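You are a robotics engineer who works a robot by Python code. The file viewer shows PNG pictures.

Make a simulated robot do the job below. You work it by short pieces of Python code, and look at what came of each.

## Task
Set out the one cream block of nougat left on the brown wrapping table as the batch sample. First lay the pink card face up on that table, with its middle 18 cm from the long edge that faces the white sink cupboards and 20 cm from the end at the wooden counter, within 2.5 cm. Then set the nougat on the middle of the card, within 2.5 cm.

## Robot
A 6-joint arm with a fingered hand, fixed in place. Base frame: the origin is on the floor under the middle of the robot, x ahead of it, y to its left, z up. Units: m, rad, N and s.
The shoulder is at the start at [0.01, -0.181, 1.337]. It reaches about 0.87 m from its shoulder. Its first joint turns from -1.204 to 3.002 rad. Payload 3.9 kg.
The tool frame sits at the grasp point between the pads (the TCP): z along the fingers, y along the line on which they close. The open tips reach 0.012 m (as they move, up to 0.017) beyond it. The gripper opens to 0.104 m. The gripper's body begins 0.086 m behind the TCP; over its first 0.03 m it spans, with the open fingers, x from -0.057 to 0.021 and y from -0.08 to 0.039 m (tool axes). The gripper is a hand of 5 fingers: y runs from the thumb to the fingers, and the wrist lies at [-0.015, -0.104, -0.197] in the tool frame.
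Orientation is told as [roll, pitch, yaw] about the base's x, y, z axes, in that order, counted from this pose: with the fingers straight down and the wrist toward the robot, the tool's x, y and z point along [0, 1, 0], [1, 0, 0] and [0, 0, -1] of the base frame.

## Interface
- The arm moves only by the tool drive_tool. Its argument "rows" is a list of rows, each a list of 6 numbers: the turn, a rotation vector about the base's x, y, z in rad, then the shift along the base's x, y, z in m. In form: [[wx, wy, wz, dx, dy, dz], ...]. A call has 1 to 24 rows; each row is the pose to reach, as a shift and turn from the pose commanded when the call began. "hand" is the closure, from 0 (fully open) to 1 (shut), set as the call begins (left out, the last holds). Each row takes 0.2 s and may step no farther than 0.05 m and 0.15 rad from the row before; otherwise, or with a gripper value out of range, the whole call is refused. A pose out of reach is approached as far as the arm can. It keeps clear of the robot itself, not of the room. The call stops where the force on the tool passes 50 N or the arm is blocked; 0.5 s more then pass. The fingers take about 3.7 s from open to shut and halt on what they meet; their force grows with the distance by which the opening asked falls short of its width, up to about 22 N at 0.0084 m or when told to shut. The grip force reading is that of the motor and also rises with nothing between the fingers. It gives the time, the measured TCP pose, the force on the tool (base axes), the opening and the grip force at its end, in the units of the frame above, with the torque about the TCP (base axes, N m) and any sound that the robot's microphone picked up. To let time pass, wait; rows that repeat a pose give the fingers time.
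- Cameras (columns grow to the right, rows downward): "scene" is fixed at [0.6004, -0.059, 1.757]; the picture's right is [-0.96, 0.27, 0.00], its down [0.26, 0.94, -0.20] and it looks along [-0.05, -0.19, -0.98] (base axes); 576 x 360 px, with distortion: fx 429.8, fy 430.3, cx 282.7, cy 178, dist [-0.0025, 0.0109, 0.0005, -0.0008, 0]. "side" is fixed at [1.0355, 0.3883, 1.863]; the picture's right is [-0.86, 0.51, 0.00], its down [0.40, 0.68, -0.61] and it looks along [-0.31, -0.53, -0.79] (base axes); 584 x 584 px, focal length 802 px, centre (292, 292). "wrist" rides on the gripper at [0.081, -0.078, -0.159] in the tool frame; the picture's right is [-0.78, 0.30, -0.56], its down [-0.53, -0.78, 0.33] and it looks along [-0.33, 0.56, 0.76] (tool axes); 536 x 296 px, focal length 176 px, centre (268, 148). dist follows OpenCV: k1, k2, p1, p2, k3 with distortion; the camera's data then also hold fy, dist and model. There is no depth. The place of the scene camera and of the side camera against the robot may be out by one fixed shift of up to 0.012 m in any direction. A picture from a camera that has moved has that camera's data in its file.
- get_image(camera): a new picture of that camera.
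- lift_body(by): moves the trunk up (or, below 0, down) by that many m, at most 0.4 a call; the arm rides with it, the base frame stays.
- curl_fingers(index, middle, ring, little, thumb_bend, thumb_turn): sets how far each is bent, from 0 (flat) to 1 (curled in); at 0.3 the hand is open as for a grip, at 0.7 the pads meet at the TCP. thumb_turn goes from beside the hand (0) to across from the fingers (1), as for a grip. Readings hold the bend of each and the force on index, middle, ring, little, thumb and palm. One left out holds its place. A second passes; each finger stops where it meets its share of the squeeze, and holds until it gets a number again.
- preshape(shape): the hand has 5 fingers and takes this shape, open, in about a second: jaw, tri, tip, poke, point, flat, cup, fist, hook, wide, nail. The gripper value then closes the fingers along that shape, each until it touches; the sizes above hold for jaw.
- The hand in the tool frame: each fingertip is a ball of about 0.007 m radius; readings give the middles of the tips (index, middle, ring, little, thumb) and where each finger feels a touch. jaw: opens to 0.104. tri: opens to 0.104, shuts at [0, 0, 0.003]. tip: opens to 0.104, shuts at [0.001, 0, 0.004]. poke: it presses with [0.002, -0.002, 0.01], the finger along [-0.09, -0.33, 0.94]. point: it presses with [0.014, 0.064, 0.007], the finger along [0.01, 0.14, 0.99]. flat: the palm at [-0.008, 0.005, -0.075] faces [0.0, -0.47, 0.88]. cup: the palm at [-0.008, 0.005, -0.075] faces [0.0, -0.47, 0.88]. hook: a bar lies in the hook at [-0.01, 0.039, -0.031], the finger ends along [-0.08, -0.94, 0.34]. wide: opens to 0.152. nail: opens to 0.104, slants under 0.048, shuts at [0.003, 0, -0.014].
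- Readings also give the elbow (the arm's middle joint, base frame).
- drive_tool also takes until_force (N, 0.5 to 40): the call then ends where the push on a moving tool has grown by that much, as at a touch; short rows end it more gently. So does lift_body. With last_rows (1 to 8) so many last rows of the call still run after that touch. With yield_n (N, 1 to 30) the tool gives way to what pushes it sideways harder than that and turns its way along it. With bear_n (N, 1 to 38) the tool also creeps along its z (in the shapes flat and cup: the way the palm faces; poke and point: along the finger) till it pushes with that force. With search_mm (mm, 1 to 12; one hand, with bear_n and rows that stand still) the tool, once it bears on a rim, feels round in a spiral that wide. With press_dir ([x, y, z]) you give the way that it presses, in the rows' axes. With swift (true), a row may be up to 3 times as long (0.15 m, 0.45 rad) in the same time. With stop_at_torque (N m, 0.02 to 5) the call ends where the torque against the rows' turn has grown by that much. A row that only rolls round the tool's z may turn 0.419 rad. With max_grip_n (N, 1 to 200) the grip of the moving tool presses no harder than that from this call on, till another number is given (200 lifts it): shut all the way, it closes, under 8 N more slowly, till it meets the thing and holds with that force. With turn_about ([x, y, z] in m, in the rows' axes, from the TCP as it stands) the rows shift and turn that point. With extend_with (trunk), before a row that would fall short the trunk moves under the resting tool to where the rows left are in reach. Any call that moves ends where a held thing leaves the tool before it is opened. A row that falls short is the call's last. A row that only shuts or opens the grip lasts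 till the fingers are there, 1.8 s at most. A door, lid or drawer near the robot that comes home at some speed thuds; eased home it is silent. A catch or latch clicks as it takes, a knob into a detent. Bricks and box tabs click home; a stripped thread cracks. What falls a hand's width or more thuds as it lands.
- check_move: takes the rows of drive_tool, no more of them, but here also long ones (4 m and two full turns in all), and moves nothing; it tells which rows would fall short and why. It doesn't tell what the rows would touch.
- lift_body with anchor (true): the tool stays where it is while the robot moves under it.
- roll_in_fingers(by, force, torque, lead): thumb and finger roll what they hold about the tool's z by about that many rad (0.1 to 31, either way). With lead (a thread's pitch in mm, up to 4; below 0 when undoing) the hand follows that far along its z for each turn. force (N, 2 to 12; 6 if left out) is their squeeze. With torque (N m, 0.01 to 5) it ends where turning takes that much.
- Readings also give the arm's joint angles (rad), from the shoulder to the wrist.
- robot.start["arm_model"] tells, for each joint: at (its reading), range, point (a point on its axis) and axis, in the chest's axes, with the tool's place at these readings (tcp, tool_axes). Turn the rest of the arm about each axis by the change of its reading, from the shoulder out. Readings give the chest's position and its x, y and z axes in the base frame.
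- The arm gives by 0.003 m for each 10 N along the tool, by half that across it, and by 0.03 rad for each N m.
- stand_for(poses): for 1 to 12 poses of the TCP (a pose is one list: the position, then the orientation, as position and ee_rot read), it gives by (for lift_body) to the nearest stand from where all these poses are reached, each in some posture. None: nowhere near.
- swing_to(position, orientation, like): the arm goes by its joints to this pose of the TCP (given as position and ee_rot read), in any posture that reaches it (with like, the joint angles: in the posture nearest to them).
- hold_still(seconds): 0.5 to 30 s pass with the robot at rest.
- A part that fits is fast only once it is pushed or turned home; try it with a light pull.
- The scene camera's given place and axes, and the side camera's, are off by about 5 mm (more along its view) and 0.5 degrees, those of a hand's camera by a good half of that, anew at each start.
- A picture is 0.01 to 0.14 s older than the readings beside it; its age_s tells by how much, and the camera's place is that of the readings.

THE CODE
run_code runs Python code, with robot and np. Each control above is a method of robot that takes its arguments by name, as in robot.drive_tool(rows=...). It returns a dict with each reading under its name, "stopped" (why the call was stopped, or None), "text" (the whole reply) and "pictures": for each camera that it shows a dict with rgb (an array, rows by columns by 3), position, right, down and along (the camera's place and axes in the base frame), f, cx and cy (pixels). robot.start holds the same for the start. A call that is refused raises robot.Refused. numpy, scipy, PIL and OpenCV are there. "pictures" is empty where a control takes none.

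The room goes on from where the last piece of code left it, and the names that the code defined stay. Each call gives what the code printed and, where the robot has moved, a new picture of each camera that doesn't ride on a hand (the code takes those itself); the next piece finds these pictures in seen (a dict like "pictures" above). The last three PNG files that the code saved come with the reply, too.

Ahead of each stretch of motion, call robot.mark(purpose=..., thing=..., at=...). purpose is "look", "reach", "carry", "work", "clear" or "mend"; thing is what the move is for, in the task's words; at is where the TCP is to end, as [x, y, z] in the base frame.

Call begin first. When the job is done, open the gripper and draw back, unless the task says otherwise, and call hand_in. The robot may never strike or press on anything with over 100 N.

Request:
begin()

```text
The code runs in /workdir/runs/start0.
t: 0.0
position: [0.3539, -0.4959, 0.8943]
ee_rot: [0.001, 0.001, 0.0]
ft_force: [-0.7, -0.3, -0.2]
ft_torque: [0.02, 0.01, 0.01]
width: 0.1037
gripper_force: 0.0
shape: jaw
bend: [0.3, 0.3, 0.3, 0.3, 0.3, 0.97]
finger forces: [0.0, 0.0, 0.0, 0.1, 0.0, 0.0]
fingertips: [[0.006, 0.0577, 0.0035], [-0.0112, 0.059, 0.0039], [-0.0284, 0.0584, -0.0006], [-0.0434, 0.0577, -0.0191], [0.0004, -0.0591, 0.0022]]
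joint angles: [-0.682, 1.309, 0.0, 1.812, 0.663, -0.382, 0.672]
elbow: [-0.0213, -0.5043, 1.2503]
trunk travel left (down, up): [-0.439, 0.018]
chest position: [-0.03, -0.0059, 1.3365]
chest axes: [[1.0, -0.0002, -0.001], [0.0002, 1.0, 0.0042], [0.001, -0.0042, 1.0]]
at 0 s; pictures: scene, side
```

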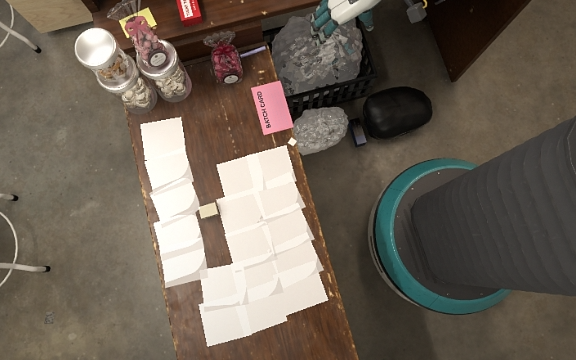

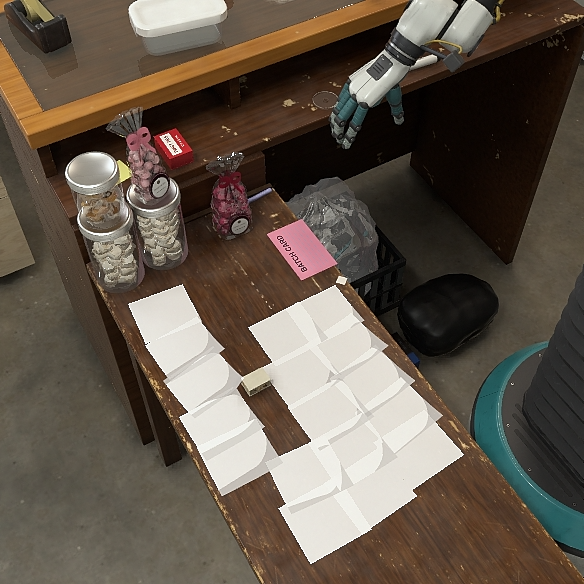

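```python
from PIL import Image
import cv2, json
print({k:v for k,v in robot.start.items() if k not in ('pictures','text')})
P={}
for c in ['scene','side','wrist']:
    r=robot.get_image(camera=c)
    P[c]=r['pictures'][c]
    print(c,{k:v for k,v in P[c].items() if k!='rgb'})
def save(pic,name,box=None,s=3):
    im=Image.fromarray(pic['rgb'])
    if box: im=im.crop(box)
    im=im.resize((int(im.width*s),int(im.height*s)),Image.BICUBIC); im.save(name)
save(P['scene'],'a.png',s=3);save(P['side'],'b.png',s=2);save(P['wrist'],'c.png',s=3)
```

```text
{'stopped': None, 't': 0.0, 'position': [0.3539, -0.4959, 0.8943], 'ee_rot': [0.001, 0.001, 0.0], 'ft_force': [-0.7, -0.3, -0.2], 'ft_torque': [0.02, 0.01, 0.01], 'width': 0.1037, 'gripper_force': 0.0, 'shape': 'jaw', 'bend': [0.3, 0.3, 0.3, 0.3, 0.3, 0.97], 'finger forces': [0.0, 0.0, 0.0, 0.1, 0.0, 0.0], 'fingertips': [[0.006, 0.0577, 0.0035], [-0.0112, 0.059, 0.0039], [-0.0284, 0.0584, -0.0006], [-0.0434, 0.0577, -0.0191], [0.0004, -0.0591, 0.0022]], 'joint angles': [-0.682, 1.309, 0.0, 1.812, 0.663, -0.382, 0.672], 'elbow': [-0.0213, -0.5043, 1.2503], 'trunk travel left (down, up)': [-0.439, 0.018], 'chest position': [-0.03, -0.0059, 1.3365], 'chest axes': [[1.0, -0.0002, -0.001], [0.0002, 1.0, 0.0042], [0.001, -0.0042, 1.0]], 'arm_model': {'at': [-0.68295, 1.3083, 0.0, 1.81235, 0.66357, -0.38258, 0.67108], 'range': [[-1.15192, 2.96706], [-0.40143, 2.56563], [0.0, 0.0], [0.03491, 2.51327], [-2.86234, 2.86234], [-2.00713, 2.00713], [-3.00197, 3.00197]], 'point': [[0.0405, -0.106, 0.0015], [0.0405, -0.1757, 0.0018], [0.0242, -0.2716, -0.0178], [0.0094, -0.4956, -0.0823], [0.0871, -0.5015, -0.1474], [0.281, -0.5026, -0.2406], [0.3141, -0.5028, -0.2844]], 'axis': [[0.0, -1.0, 0.0042], [-0.7755, 0.0027, 0.6313], [0.0, 0.0, 0.0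], [0.6097, -0.2564, 0.75], [0.7922, 0.2287, -0.5658], [0.4966, -0.7804, 0.3799], [0.6026, -0.0051, -0.798]], 'slides': [False, False, False, False, False, False, False], 'tcp': [0.3856, -0.4888, -0.4378], 'tool_axes': [[-0.0004, 1.0, -0.0067], [1.0, 0.0004, 0.0009], [0.0009, -0.0067, -1.0]]}}
scene {'position': array([ 0.6004, -0.059 ,  1.757 ]), 'right': array([-0.9637,  0.2671,  0.    ]), 'down': array([ 0.2617,  0.9442, -0.2   ]), 'along': array([-0.0534, -0.1927, -0.9798]), 'f': 429.8, 'cx': 282.7, 'cy': 178.0, 'fy': 430.3, 'dist': array([-0.0025,  0.0109,  0.0005, -0.0008,  0.    ]), 'model': 'radial', 'age_s': 0.05}
side {'position': array([1.0355, 0.3883, 1.863 ]), 'right': array([-0.8625,  0.506 ,  0.    ]), 'down': array([ 0.4015,  0.6844, -0.6086]), 'along': array([-0.308 , -0.525 , -0.7934]), 'f': 802.3, 'cx': 292.0, 'cy': 292.0, 'age_s': 0.043}
wrist {'position': array([ 0.2774, -0.4156,  1.0508]), 'right': array([ 0.2956, -0.7767,  0.5562]), 'down': array([-0.7769, -0.5343, -0.3332]), 'along': array([ 0.5559, -0.3336, -0.7613]), 'f': 175.8, 'cx': 268.0, 'cy': 148.0, 'age_s': 0.04}
at 0 s; pictures: a.png, b.png, c.png
```

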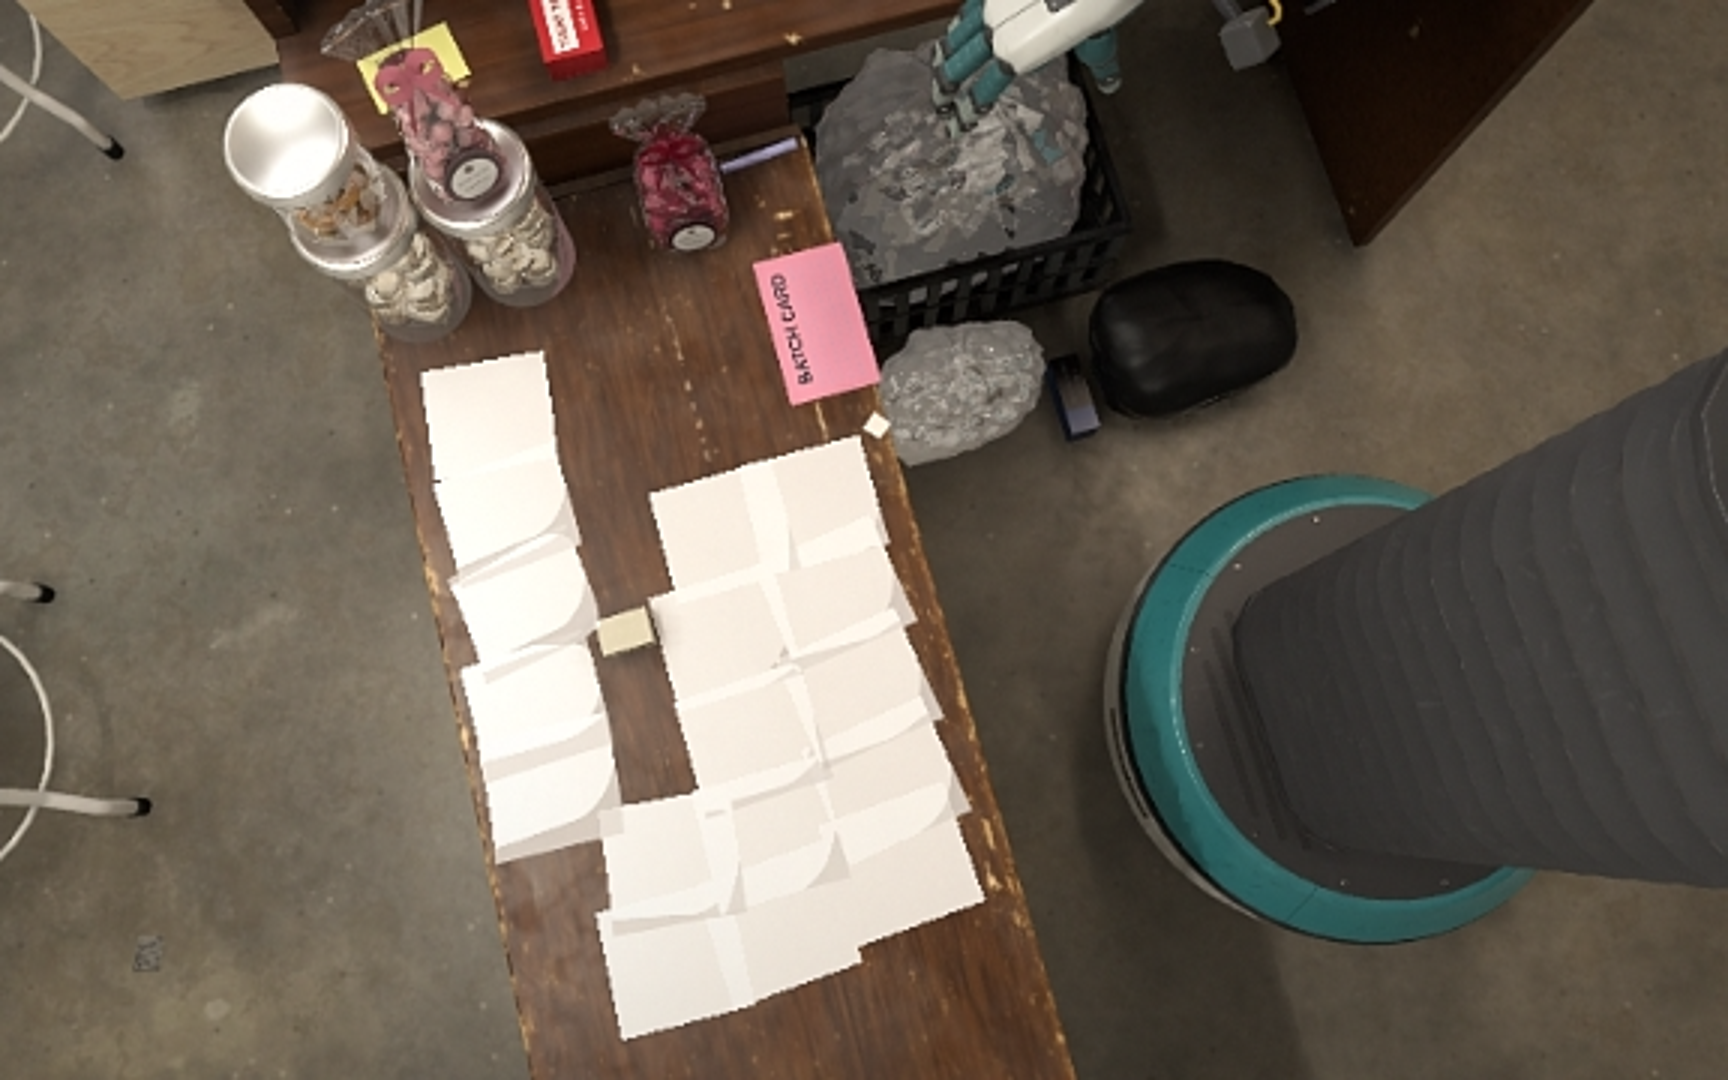

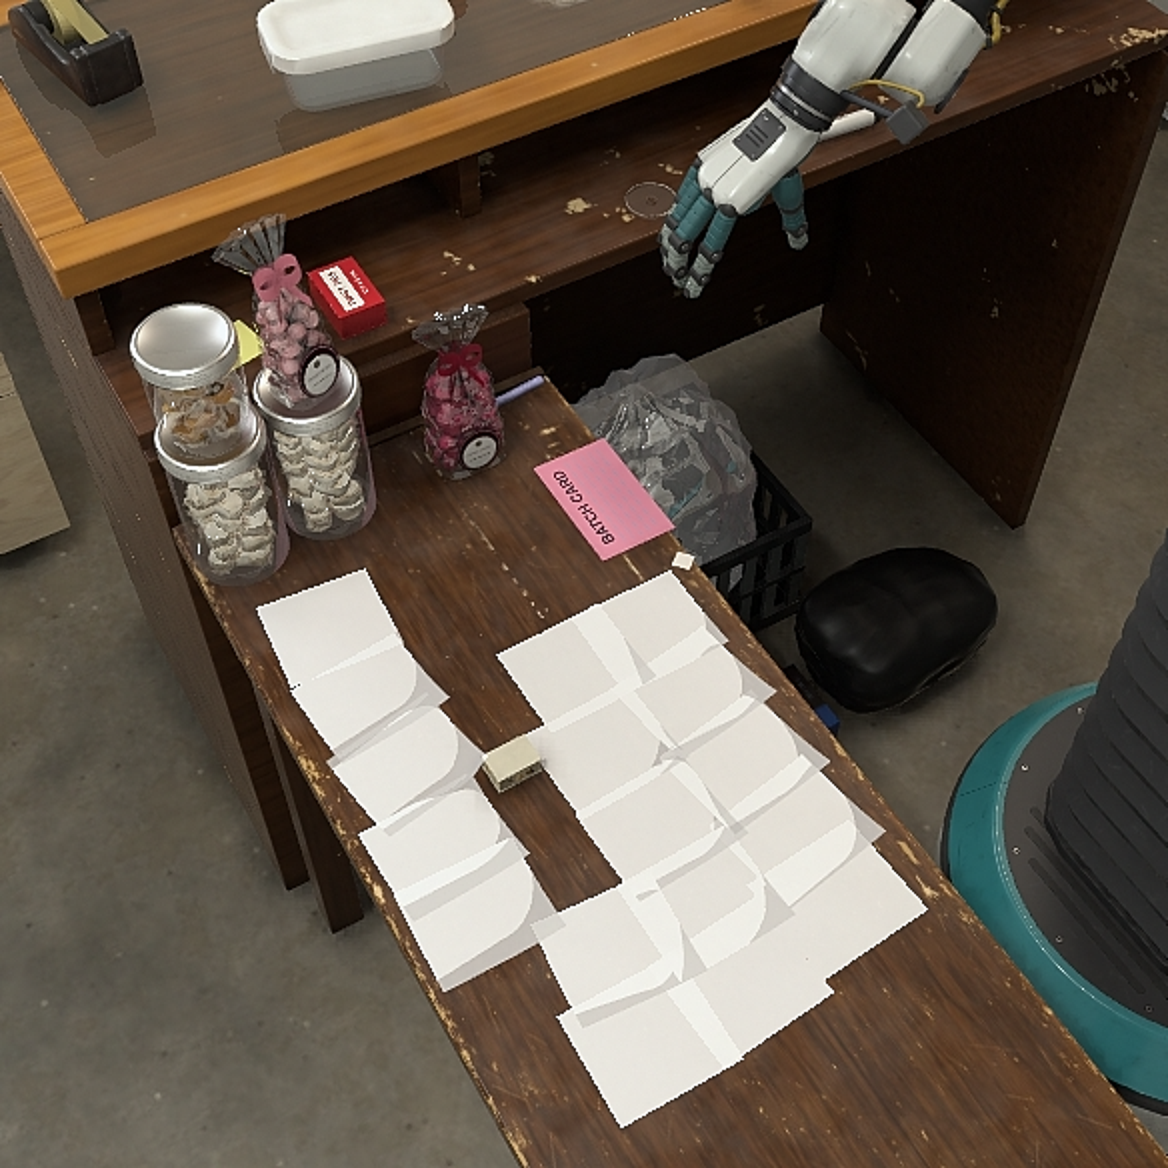

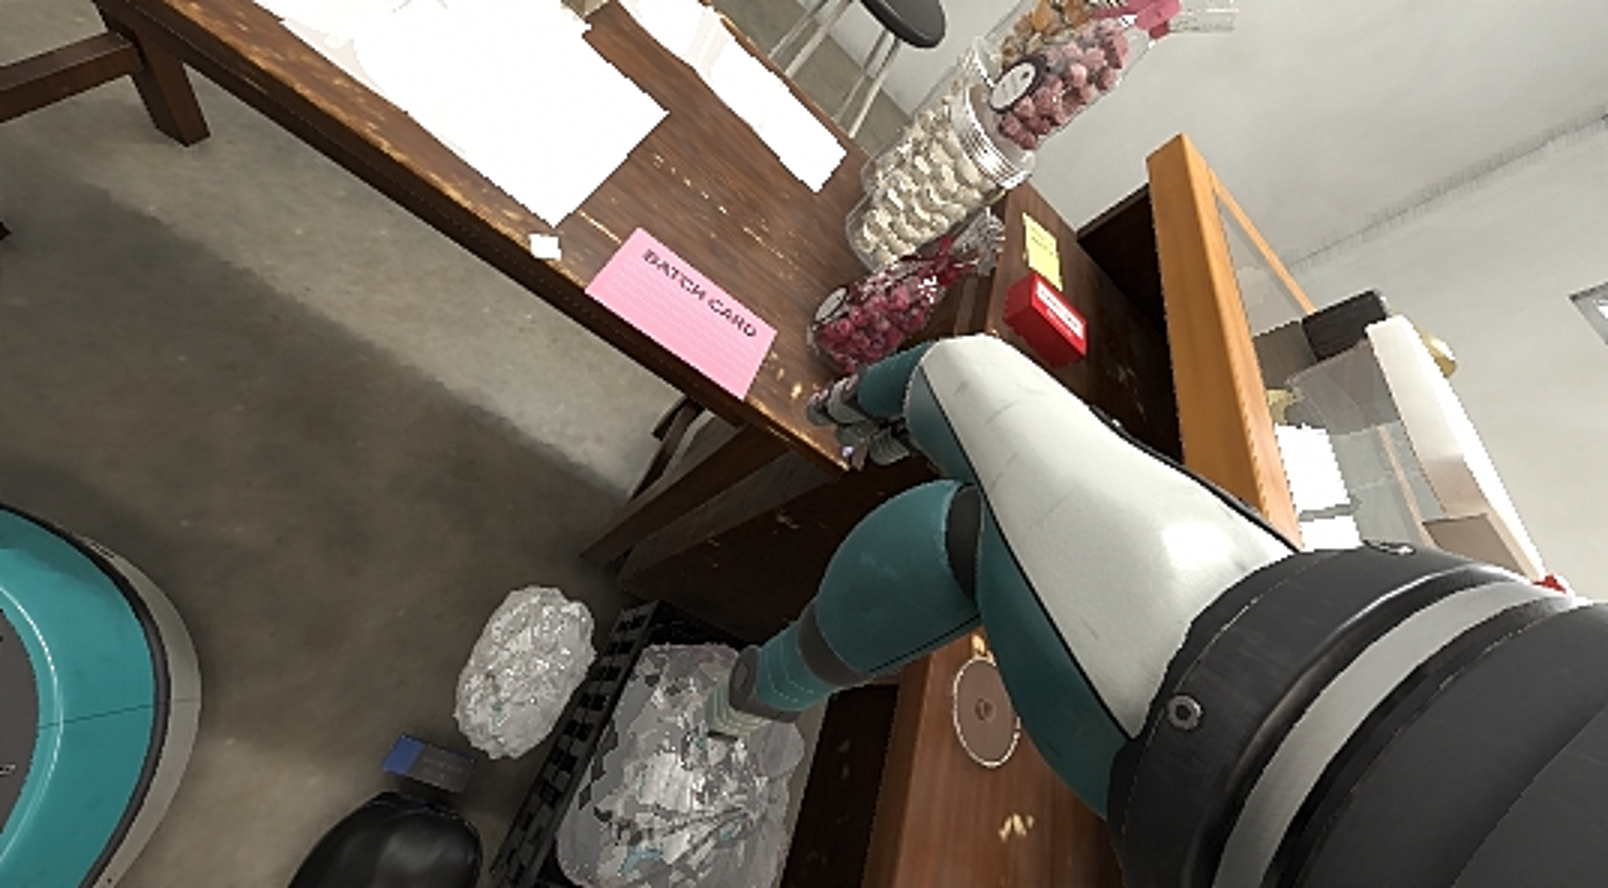

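```python
def ray(p,u,v):
    fx=p['f'];fy=p.get('fy',fx)
    if 'dist' in p:
        K=np.array([[fx,0,p['cx']],[0,fy,p['cy']],[0,0,1]])
        x,y=cv2.undistortPoints(np.array([[[u,v]]],float),K,np.array(p['dist'],float))[0,0]
    else: x=(u-p['cx'])/fx;y=(v-p['cy'])/fy
    d=np.array(p['right'])*x+np.array(p['down'])*y+np.array(p['along'])
    return np.array(p['position']),d/np.linalg.norm(d)
def onz(p,u,v,z):
    o,d=ray(p,u,v);return o+d*(z-o[2])/d[2]
def tri(*obs):
    A=np.zeros((3,3));b=np.zeros(3);R=[]
    for p,u,v in obs:
        o,d=ray(p,u,v);M=np.eye(3)-np.outer(d,d);A+=M;b+=M@o;R.append((o,M))
    X=np.linalg.solve(A,b)
    return X,[round(float(np.linalg.norm(M@(X-o))),4) for o,M in R]
def proj(p,X):
    d=np.array(X)-np.array(p['position'])
    x=d@p['right']/(d@p['along']);y=d@p['down']/(d@p['along'])
    if 'dist' in p:
        k1,k2,p1,p2,k3=p['dist'];r2=x*x+y*y;k=1+k1*r2+k2*r2*r2
        x,y=x*k+2*p1*x*y+p2*(r2+2*x*x),y*k+p1*(r2+2*y*y)+2*p2*x*y
    return np.array([p['cx']+p['f']*x,p['cy']+p.get('fy',p['f'])*y])
np.set_printoptions(precision=4,suppress=True)
save(P['scene'],'a.png',box=(190,30,330,160),s=8);save(P['side'],'b.png',box=(220,170,360,300),s=8);save(P['wrist'],'c.png',box=(160,50,300,170),s=8)
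```

```text
at 0 s; pictures: a.png, b.png, c.png
```

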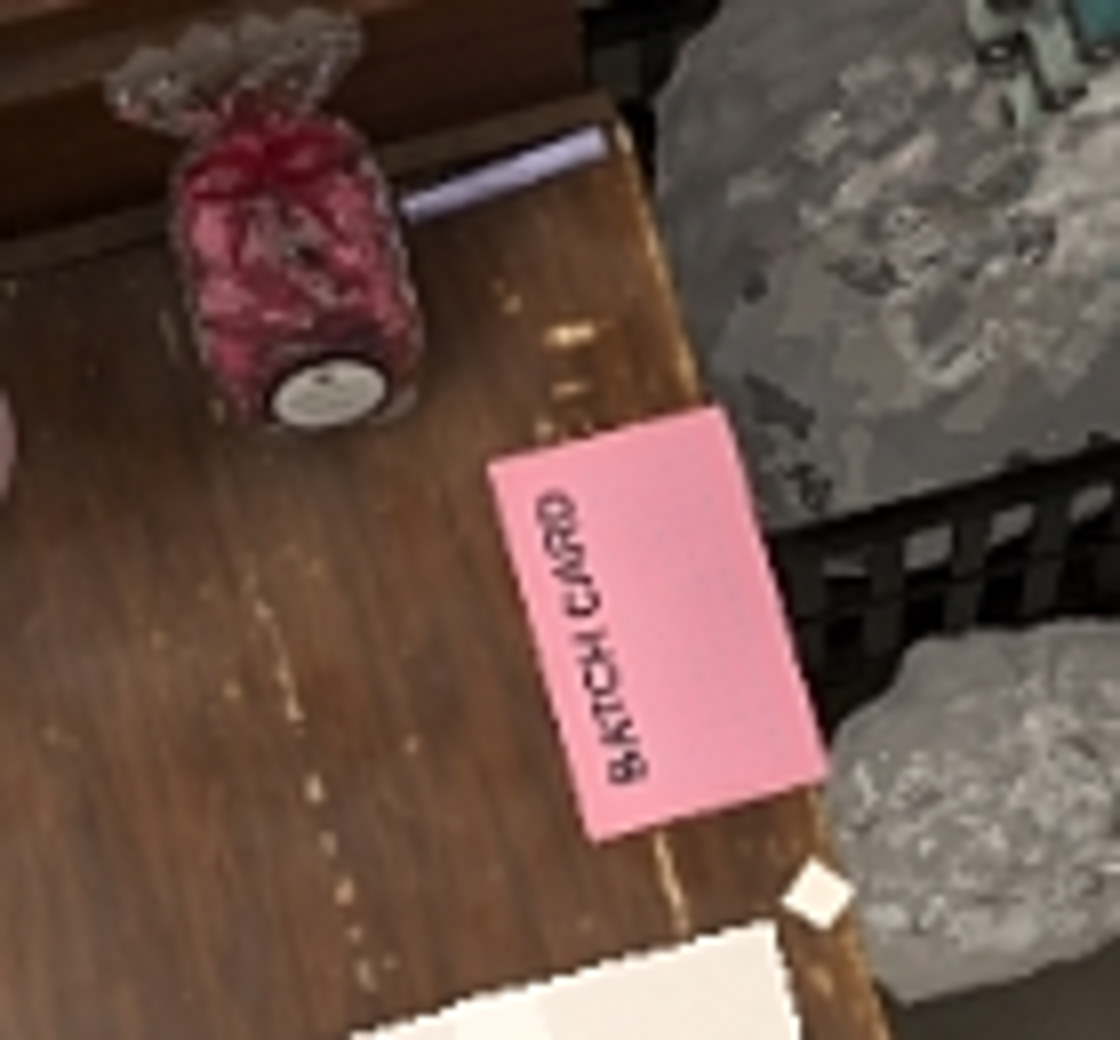

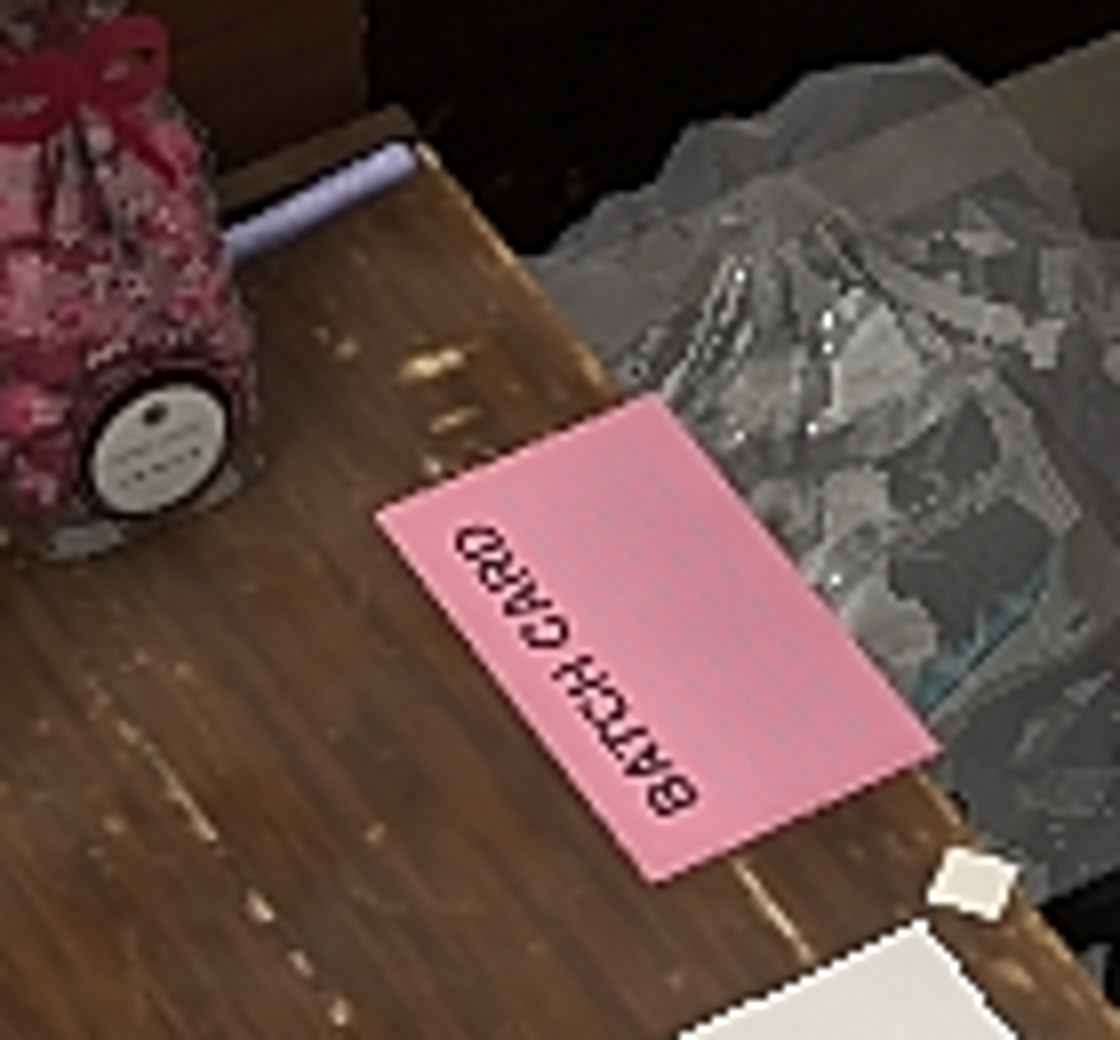

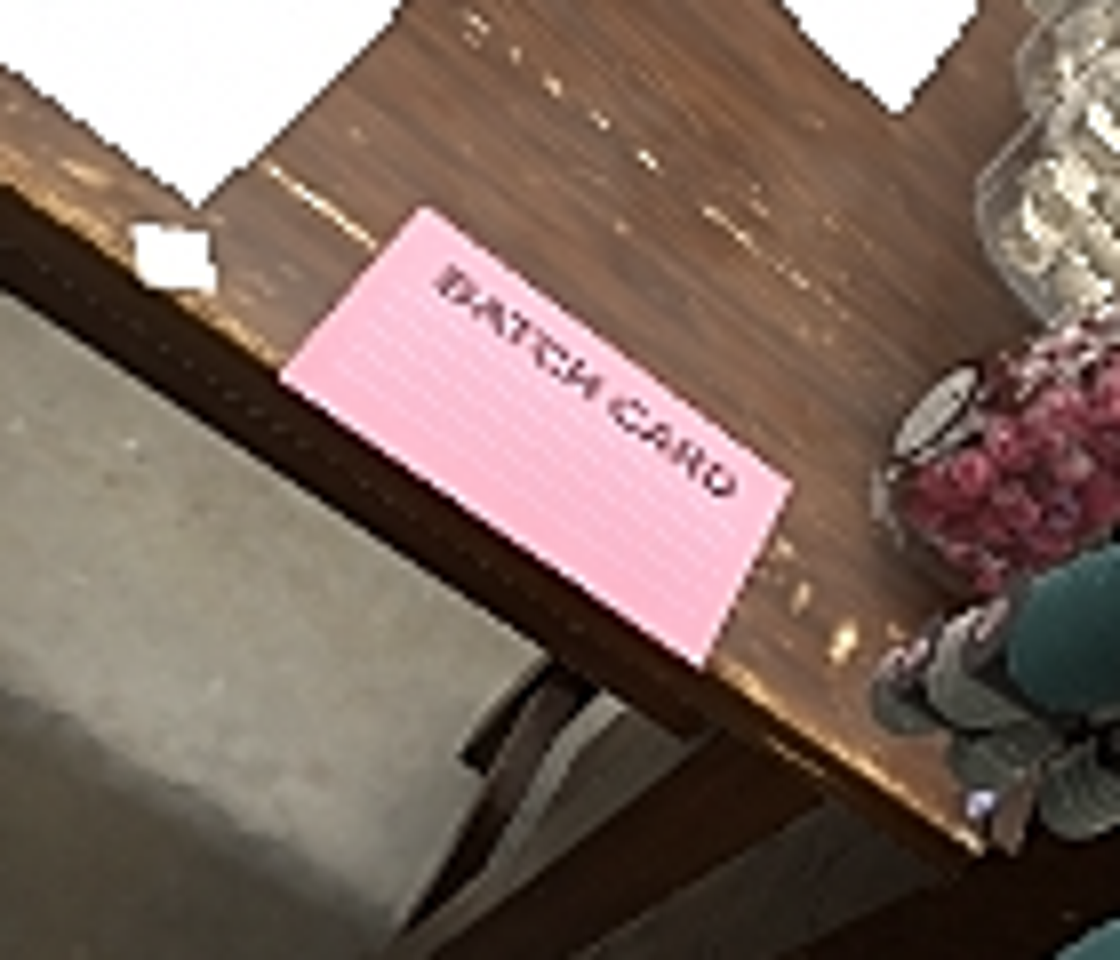

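```python
def px(box,s,x,y): return (box[0]+x/s-0.5,box[1]+y/s-0.5)
sc=lambda x,y:(P['scene'],*px((190,30),8,x,y))
sd=lambda x,y:(P['side'],*px((220,170),8,x,y))
wr=lambda x,y:(P['wrist'],*px((160,50),8,x,y))
pts={'c_far_-y':[sc(486,464),sd(373,515),wr(794,484)],'c_near_-y':[sc(720,404),sd(654,390),wr(702,669)],'c_near_+y':[sc(829,776),sd(944,748),wr(279,377)],'c_far_+y':[sc(592,845),sd(652,887),wr(424,204)],
'paper':[sc(773,921),sd(922,917),wr(198,207)],'scrap':[sc(818,893),sd(974,883),wr(174,258)],'chip':[sc(570,333),sd(432,363),wr(845,642)],'corner':[sc(622,125),sd(424,143),wr(982,855)]}
for k,o in pts.items():
    print(k,tri(*o),'sc-sd',tri(o[0],o[1])[0],'sc-wr',tri(o[0],o[2])[0],'sd-wr',tri(o[1],o[2])[0])
save(P['scene'],'a.png',box=(180,185,240,235),s=16);save(P['side'],'b.png',box=(225,350,290,410),s=16);save(P['side'],'c.png',box=(50,140,290,330),s=5)
```

```text
c_far_-y (array([ 0.5696, -0.4932,  0.7514]), [0.0099, 0.007, 0.0045]) sc-sd [ 0.561  -0.5171  0.7142] sc-wr [ 0.562  -0.4903  0.7644] sd-wr [ 0.5755 -0.4903  0.7485]
c_near_-y (array([ 0.4941, -0.4928,  0.7525]), [0.0096, 0.0066, 0.0044]) sc-sd [ 0.4829 -0.5165  0.7157] sc-wr [ 0.4876 -0.4892  0.7671] sd-wr [ 0.4994 -0.4904  0.749 ]
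c_near_+y (array([ 0.4937, -0.3683,  0.7514]), [0.0086, 0.0069, 0.0035]) sc-sd [ 0.4833 -0.3851  0.7171] sc-wr [ 0.4879 -0.369   0.7649] sd-wr [ 0.4991 -0.3652  0.7484]
c_far_+y (array([ 0.5695, -0.3676,  0.7497]), [0.0086, 0.007, 0.0035]) sc-sd [ 0.5619 -0.3839  0.7164] sc-wr [ 0.5623 -0.368   0.7616] sd-wr [ 0.5756 -0.3646  0.7473]
paper (array([ 0.5227, -0.3304,  0.7497]), [0.0083, 0.0068, 0.0034]) sc-sd [ 0.5138 -0.3446  0.7176] sc-wr [ 0.5166 -0.3316  0.7617] sd-wr [ 0.5285 -0.3274  0.7472]
scrap (array([ 0.507 , -0.3344,  0.7483]), [0.0088, 0.0072, 0.0036]) sc-sd [ 0.4968 -0.3503  0.7133] sc-wr [ 0.5009 -0.336   0.7615] sd-wr [ 0.5127 -0.3309  0.7454]
chip (array([ 0.5334, -0.5287,  0.7498]), [0.0105, 0.0068, 0.0051]) sc-sd [ 0.523  -0.5555  0.7109] sc-wr [ 0.5261 -0.5243  0.7639] sd-wr [ 0.5391 -0.5261  0.7466]
corner (array([ 0.4991, -0.5943,  0.7483]), [0.0102, 0.0062, 0.005]) sc-sd [ 0.4871 -0.6231  0.7098] sc-wr [ 0.4929 -0.5881  0.7625] sd-wr [ 0.5042 -0.5921  0.7452]
at 0 s; pictures: a.png, b.png, c.png
```

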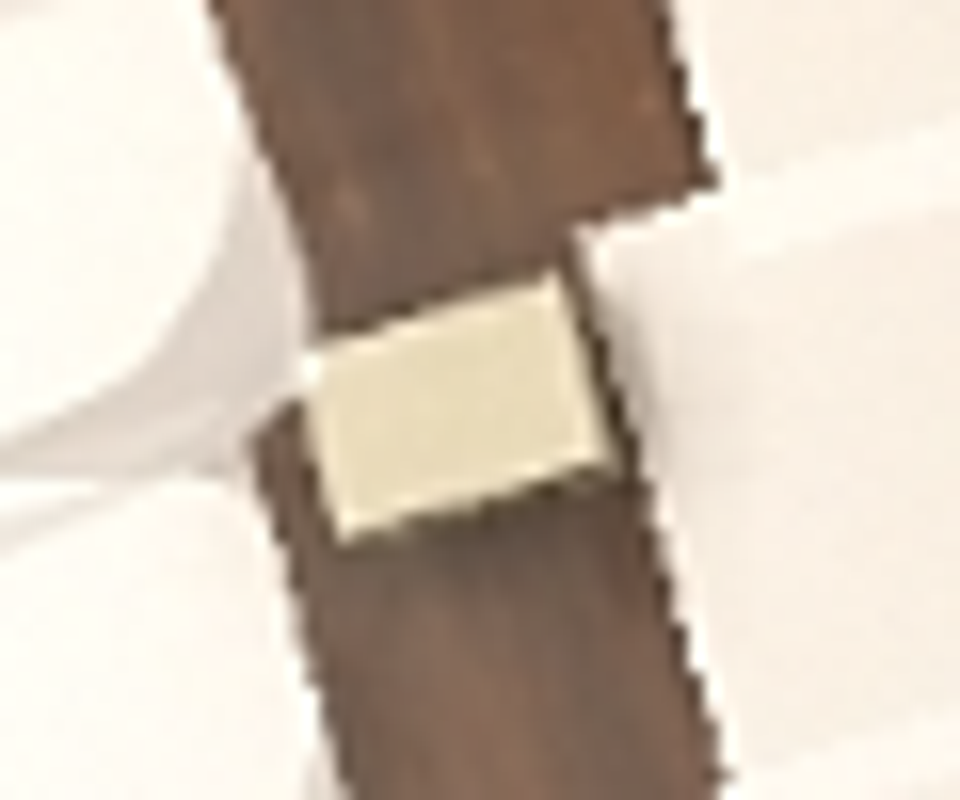

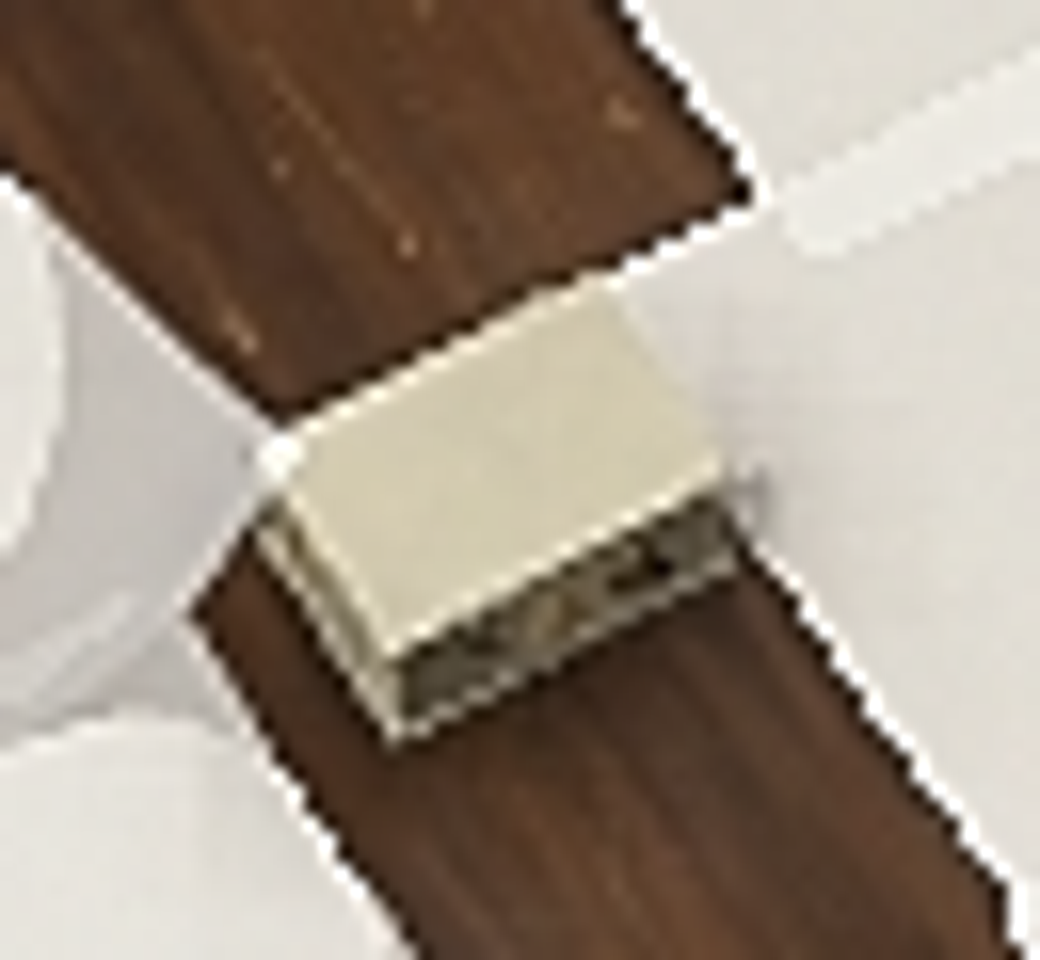

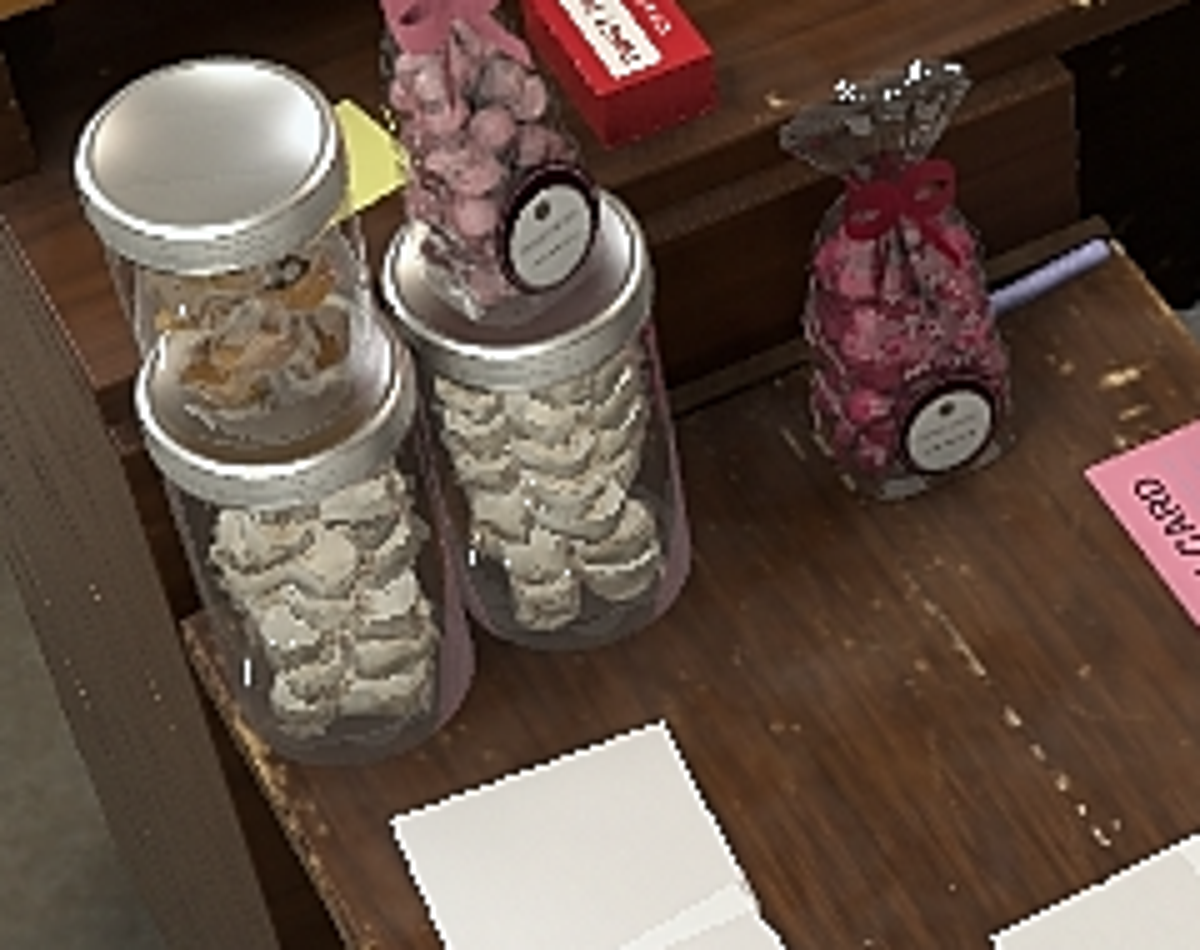

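```python
def projN(p,X):
    d=X-np.array(p['position'])
    w=d@p['along'];x=d@p['right']/w;y=d@p['down']/w
    if 'dist' in p:
        k1,k2,p1,p2,k3=p['dist'];r2=x*x+y*y;k=1+k1*r2+k2*r2*r2
        x,y=x*k+2*p1*x*y+p2*(r2+2*x*x),y*k+p1*(r2+2*y*y)+2*p2*x*y
    return p['cx']+p['f']*x,p['cy']+p.get('fy',p['f'])*y
def rect(p,name,z=0.75,xr=(0.42,0.95),yr=(-0.7,0.0),s=1600,gamma=0.7,step=0.05):
    # picture: up = +x, left = +y
    ys=np.arange(yr[1],yr[0],-1/s);xs=np.arange(xr[1],xr[0],-1/s)
    Y,X=np.meshgrid(ys,xs);u,v=projN(p,np.stack([X,Y,np.full_like(X,z)],-1))
    im=cv2.remap(p['rgb'],u.astype('f4'),v.astype('f4'),cv2.INTER_CUBIC)
    im=(255*(im/255.)**gamma).astype('u1');ov=im.copy()
    for x in np.arange(np.ceil(xr[0]/step)*step,xr[1],step):
        r=int(round((xr[1]-x)*s));cv2.line(ov,(0,r),(im.shape[1],r),(0,255,255),1);cv2.putText(im,'%.2f'%x,(2,r-2),0,0.5,(0,255,0),1);cv2.putText(ov,'%.2f'%x,(2,r-2),0,0.5,(0,255,0),1)
    for y in np.arange(np.ceil(yr[0]/step)*step,yr[1],step):
        c=int(round((yr[1]-y)*s));cv2.line(ov,(c,0),(c,im.shape[0]),(0,255,255),1);cv2.putText(im,'%.2f'%y,(c+2,14),0,0.5,(0,255,0),1);cv2.putText(ov,'%.2f'%y,(c+2,14),0,0.5,(0,255,0),1)
    Image.fromarray(cv2.addWeighted(im,0.65,ov,0.35,0)).save(name)
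rect(P['scene'],'a.png');rect(P['side'],'b.png');rect(P['wrist'],'c.png')
```

```text
at 0 s; pictures: a.png, b.png, c.png
```

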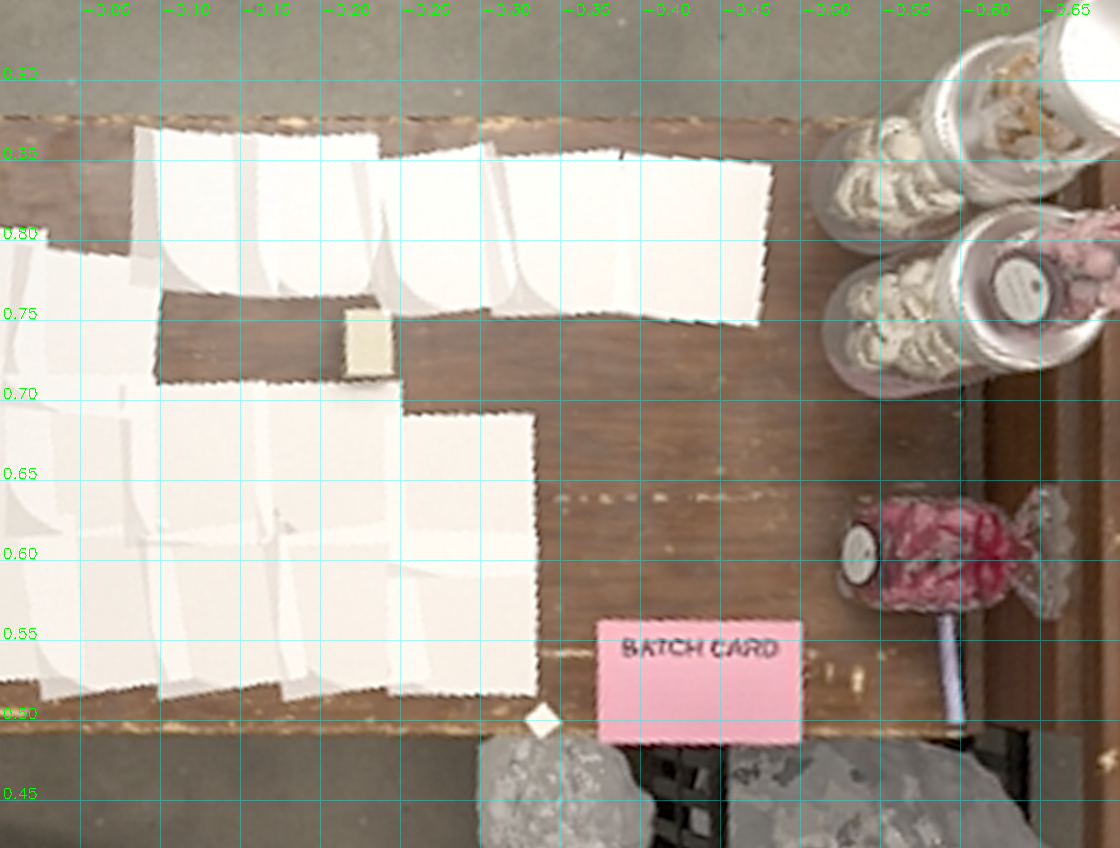

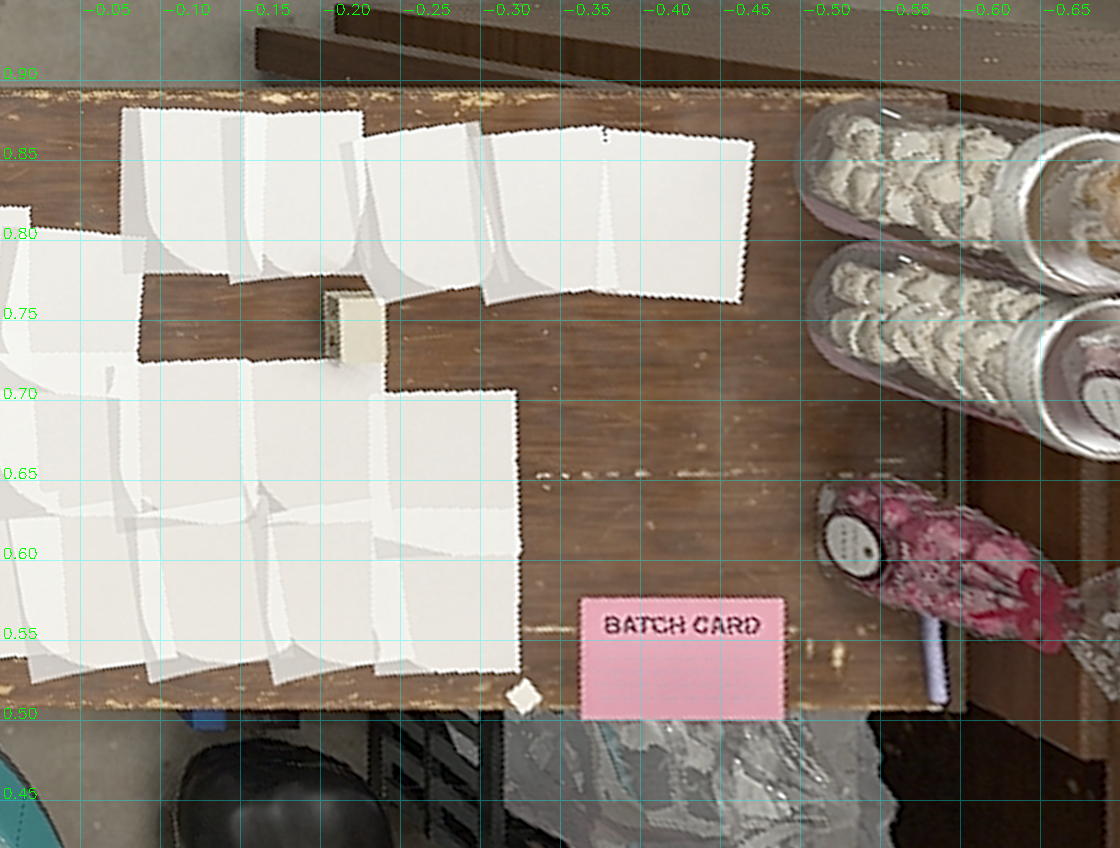

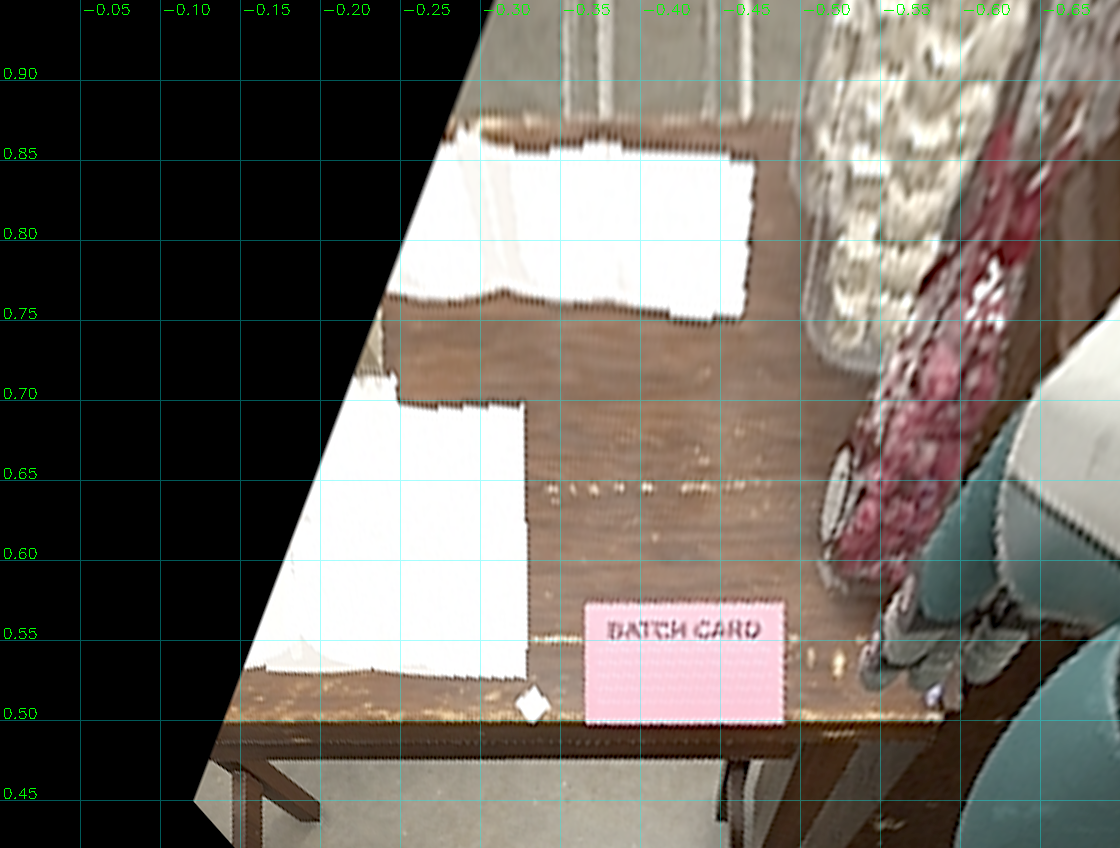

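```python
from scipy.spatial.transform import Rotation as Rot
def sf(poses):
    try:
        r=robot.stand_for(poses=poses);return r['text']
    except robot.Refused as e: return 'REF '+str(e)
for nm,p in [('card',[0.54,-0.43,0.76]),('target',[0.69,-0.395,0.76]),('nougat',[0.74,-0.22,0.765])]:
    for yaw in [0,0.5,1.0,1.57,-1.57]:
        print(nm,yaw,sf([p+[0,0,yaw]]))
```

```text
card 0 by: -0.2
card 0.5 by: -0.3
card 1.0 by: -0.4
card 1.57 by: -0.4
card -1.57 by: -0.4
target 0 by: -0.4
target 0.5 by: -0.4
target 1.0 by: -0.4
target 1.57 by: None
target -1.57 by: -0.4
nougat 0 by: -0.4
nougat 0.5 by: -0.4
nougat 1.0 by: -0.4
nougat 1.57 by: None
nougat -1.57 by: -0.4
at 0 s; pictures: scene, side
```

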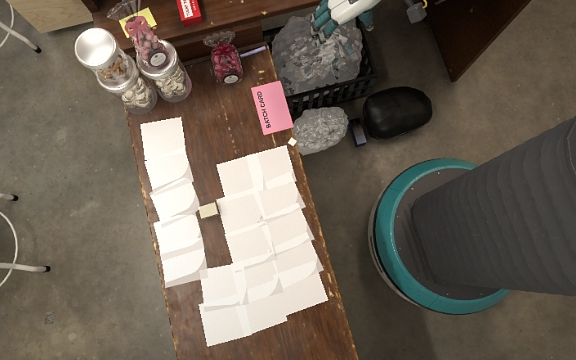

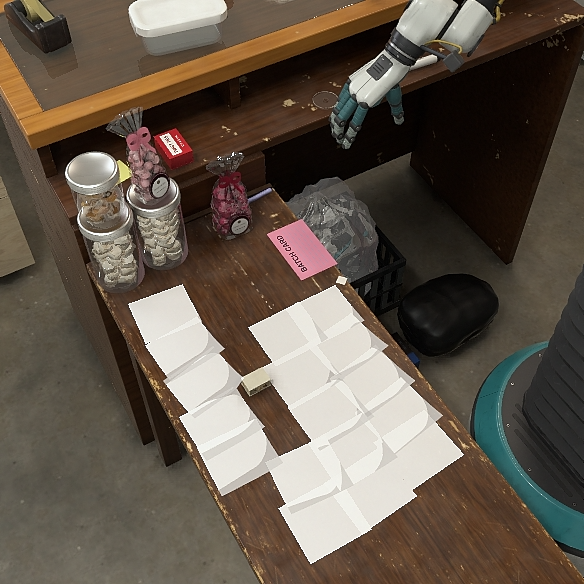

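```python
S3=lambda x,y:(P['scene'],x/3-0.5,y/3-0.5)
D2=lambda x,y:(P['side'],x/2-0.5,y/2-0.5)
W3=lambda x,y:(P['wrist'],x/3-0.5,y/3-0.5)
print('counter corner',tri(D2(55,270),W3(1181,134)))
print('upper label',tri(S3(474,179),D2(320,372),W3(1015,87)))
print('lower label',tri(S3(693,237),D2(480,451),W3(832,305)))
print('upper bow',tri(S3(408,72),D2(278,275),W3(1152,18)))
print('lower bow',tri(S3(670,148),D2(459,358),W3(955,255)))
print('lower bag top',tri(S3(660,108),D2(452,315),W3(995,232)))
print('redbox label',tri(S3(555,20),D2(345,287),W3(1060,308)))
am=robot.start['arm_model']
AT=np.array(am['at']);RG=np.array(am['range']);PT=np.array(am['point']);AX=np.array(am['axis'])
def fk(q):
    R=np.eye(3);t=np.zeros(3);pts=[]
    for i in range(7):
        pts.append(R@PT[i]+t)
        if np.linalg.norm(AX[i])<.5: continue
        Ri=Rot.from_rotvec(AX[i]/np.linalg.norm(AX[i])*(q[i]-AT[i])).as_matrix()
        t=R@(PT[i]-Ri@PT[i])+t;R=R@Ri
    return R@np.array(am['tcp'])+t,R@np.array(am['tool_axes']).T,np.array(pts)
R0=np.array([[0,1,0],[1,0,0],[0,0,-1.]]).T
def Rof(rpy): return Rot.from_euler('xyz',rpy).as_matrix()@R0
def cm(p,rpy,cur=None):
    cur=cur or robot.start
    w=Rot.from_matrix(Rof(rpy)@Rof(cur['ee_rot']).T).as_rotvec()
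    return robot.check_move(rows=[list(w)+list(np.array(p)-cur['position'])])['text']
for p,o in [([0.54,-0.43,0.76],[0,0,0]),([0.69,-0.395,0.76],[0,0,0]),([0.74,-0.22,0.765],[0,0,0]),([0.74,-0.22,0.765],[0,0,1.57])]:
    print(cm(p,o))
for tilt in [0.1,0.2,0.3,0.4,0.5]:
    o=(Rot.from_rotvec([0,-tilt,0])*Rot.from_rotvec([0,0,1.57])).as_euler('xyz')
    print(tilt,o,sf([[0.74,-0.22,0.765]+list(o)]))
for x in [0.55,0.6,0.65,0.7,0.75,0.8,0.85,0.9]:
    print(x,sf([[x,-0.22,0.765,0,0,0]]),sf([[x,-0.395,0.765,0,0,0]]))
```

```text
counter corner (array([ 0.9006, -0.7075,  0.9667]), [0.0022, 0.0022])
upper label (array([ 0.7441, -0.529 ,  0.9293]), [0.0072, 0.0045, 0.005])
lower label (array([ 0.6105, -0.5192,  0.7729]), [0.0096, 0.0063, 0.0048])
upper bow (array([ 0.7542, -0.564 ,  1.0097]), [0.0078, 0.0028, 0.0067])
lower bow (array([ 0.6106, -0.5479,  0.8714]), [0.0094, 0.0089, 0.004])
lower bag top (array([ 0.6088, -0.5574,  0.9069]), [0.0101, 0.0055, 0.007])
redbox label (array([ 0.6654, -0.6675,  0.8774]), [0.0081, 0.0026, 0.0063])
every row is in reach
fingertips at the last pose, as now bent (base frame): [[0.598, -0.423, 0.758], [0.599, -0.44, 0.757], [0.599, -0.457, 0.761], [0.597, -0.472, 0.78], [0.481, -0.429, 0.759]]
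would fall short: row 1 (row 1: the arm is stretched; short by 0.102 m and 0.0 rad; the last pose is in reach with the trunk moved by -0.25 m; with extend_with the robot looks for a place from which the rows are in reach)
fingertips at the last pose, as now bent (base frame): [[0.748, -0.388, 0.758], [0.749, -0.405, 0.757], [0.749, -0.422, 0.761], [0.747, -0.437, 0.78], [0.631, -0.394, 0.759]]
would fall short: row 1 (row 1: the arm is stretched; short by 0.122 m and 0.0 rad; the last pose is in reach with the trunk moved by -0.25 m; with extend_with the robot looks for a place from which the rows are in reach)
fingertips at the last pose, as now bent (base frame): [[0.798, -0.213, 0.763], [0.799, -0.23, 0.762], [0.799, -0.247, 0.766], [0.797, -0.262, 0.785], [0.681, -0.219, 0.764]]
would fall short: row 1 (row 1: the arm is stretched; short by 0.215 m and 0.681 rad; no clear posture reaches the last pose from here; with extend_with the robot looks for a place from which the rows are in reach)
fingertips at the last pose, as now bent (base frame): [[0.734, -0.161, 0.763], [0.751, -0.16, 0.762], [0.768, -0.16, 0.766], [0.783, -0.162, 0.785], [0.74, -0.278, 0.764]]
0.1 [-0.1    -0.0001  1.57  ] by: None
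0.2 [-0.2    -0.0002  1.57  ] by: -0.4
0.3 [-0.3    -0.0002  1.57  ] by: -0.4
0.4 [-0.4    -0.0003  1.5701] by: -0.4
0.5 [-0.5    -0.0004  1.5701] by: -0.4
0.55 by: -0.1 by: -0.2
0.6 by: -0.2 by: -0.3
0.65 by: -0.3 by: -0.3
0.7 by: -0.3 by: -0.4
0.75 by: -0.4 by: -0.4
0.8 by: -0.4 by: None
0.85 by: None by: None
0.9 by: None by: None
at 0 s; pictures: scene, side
```

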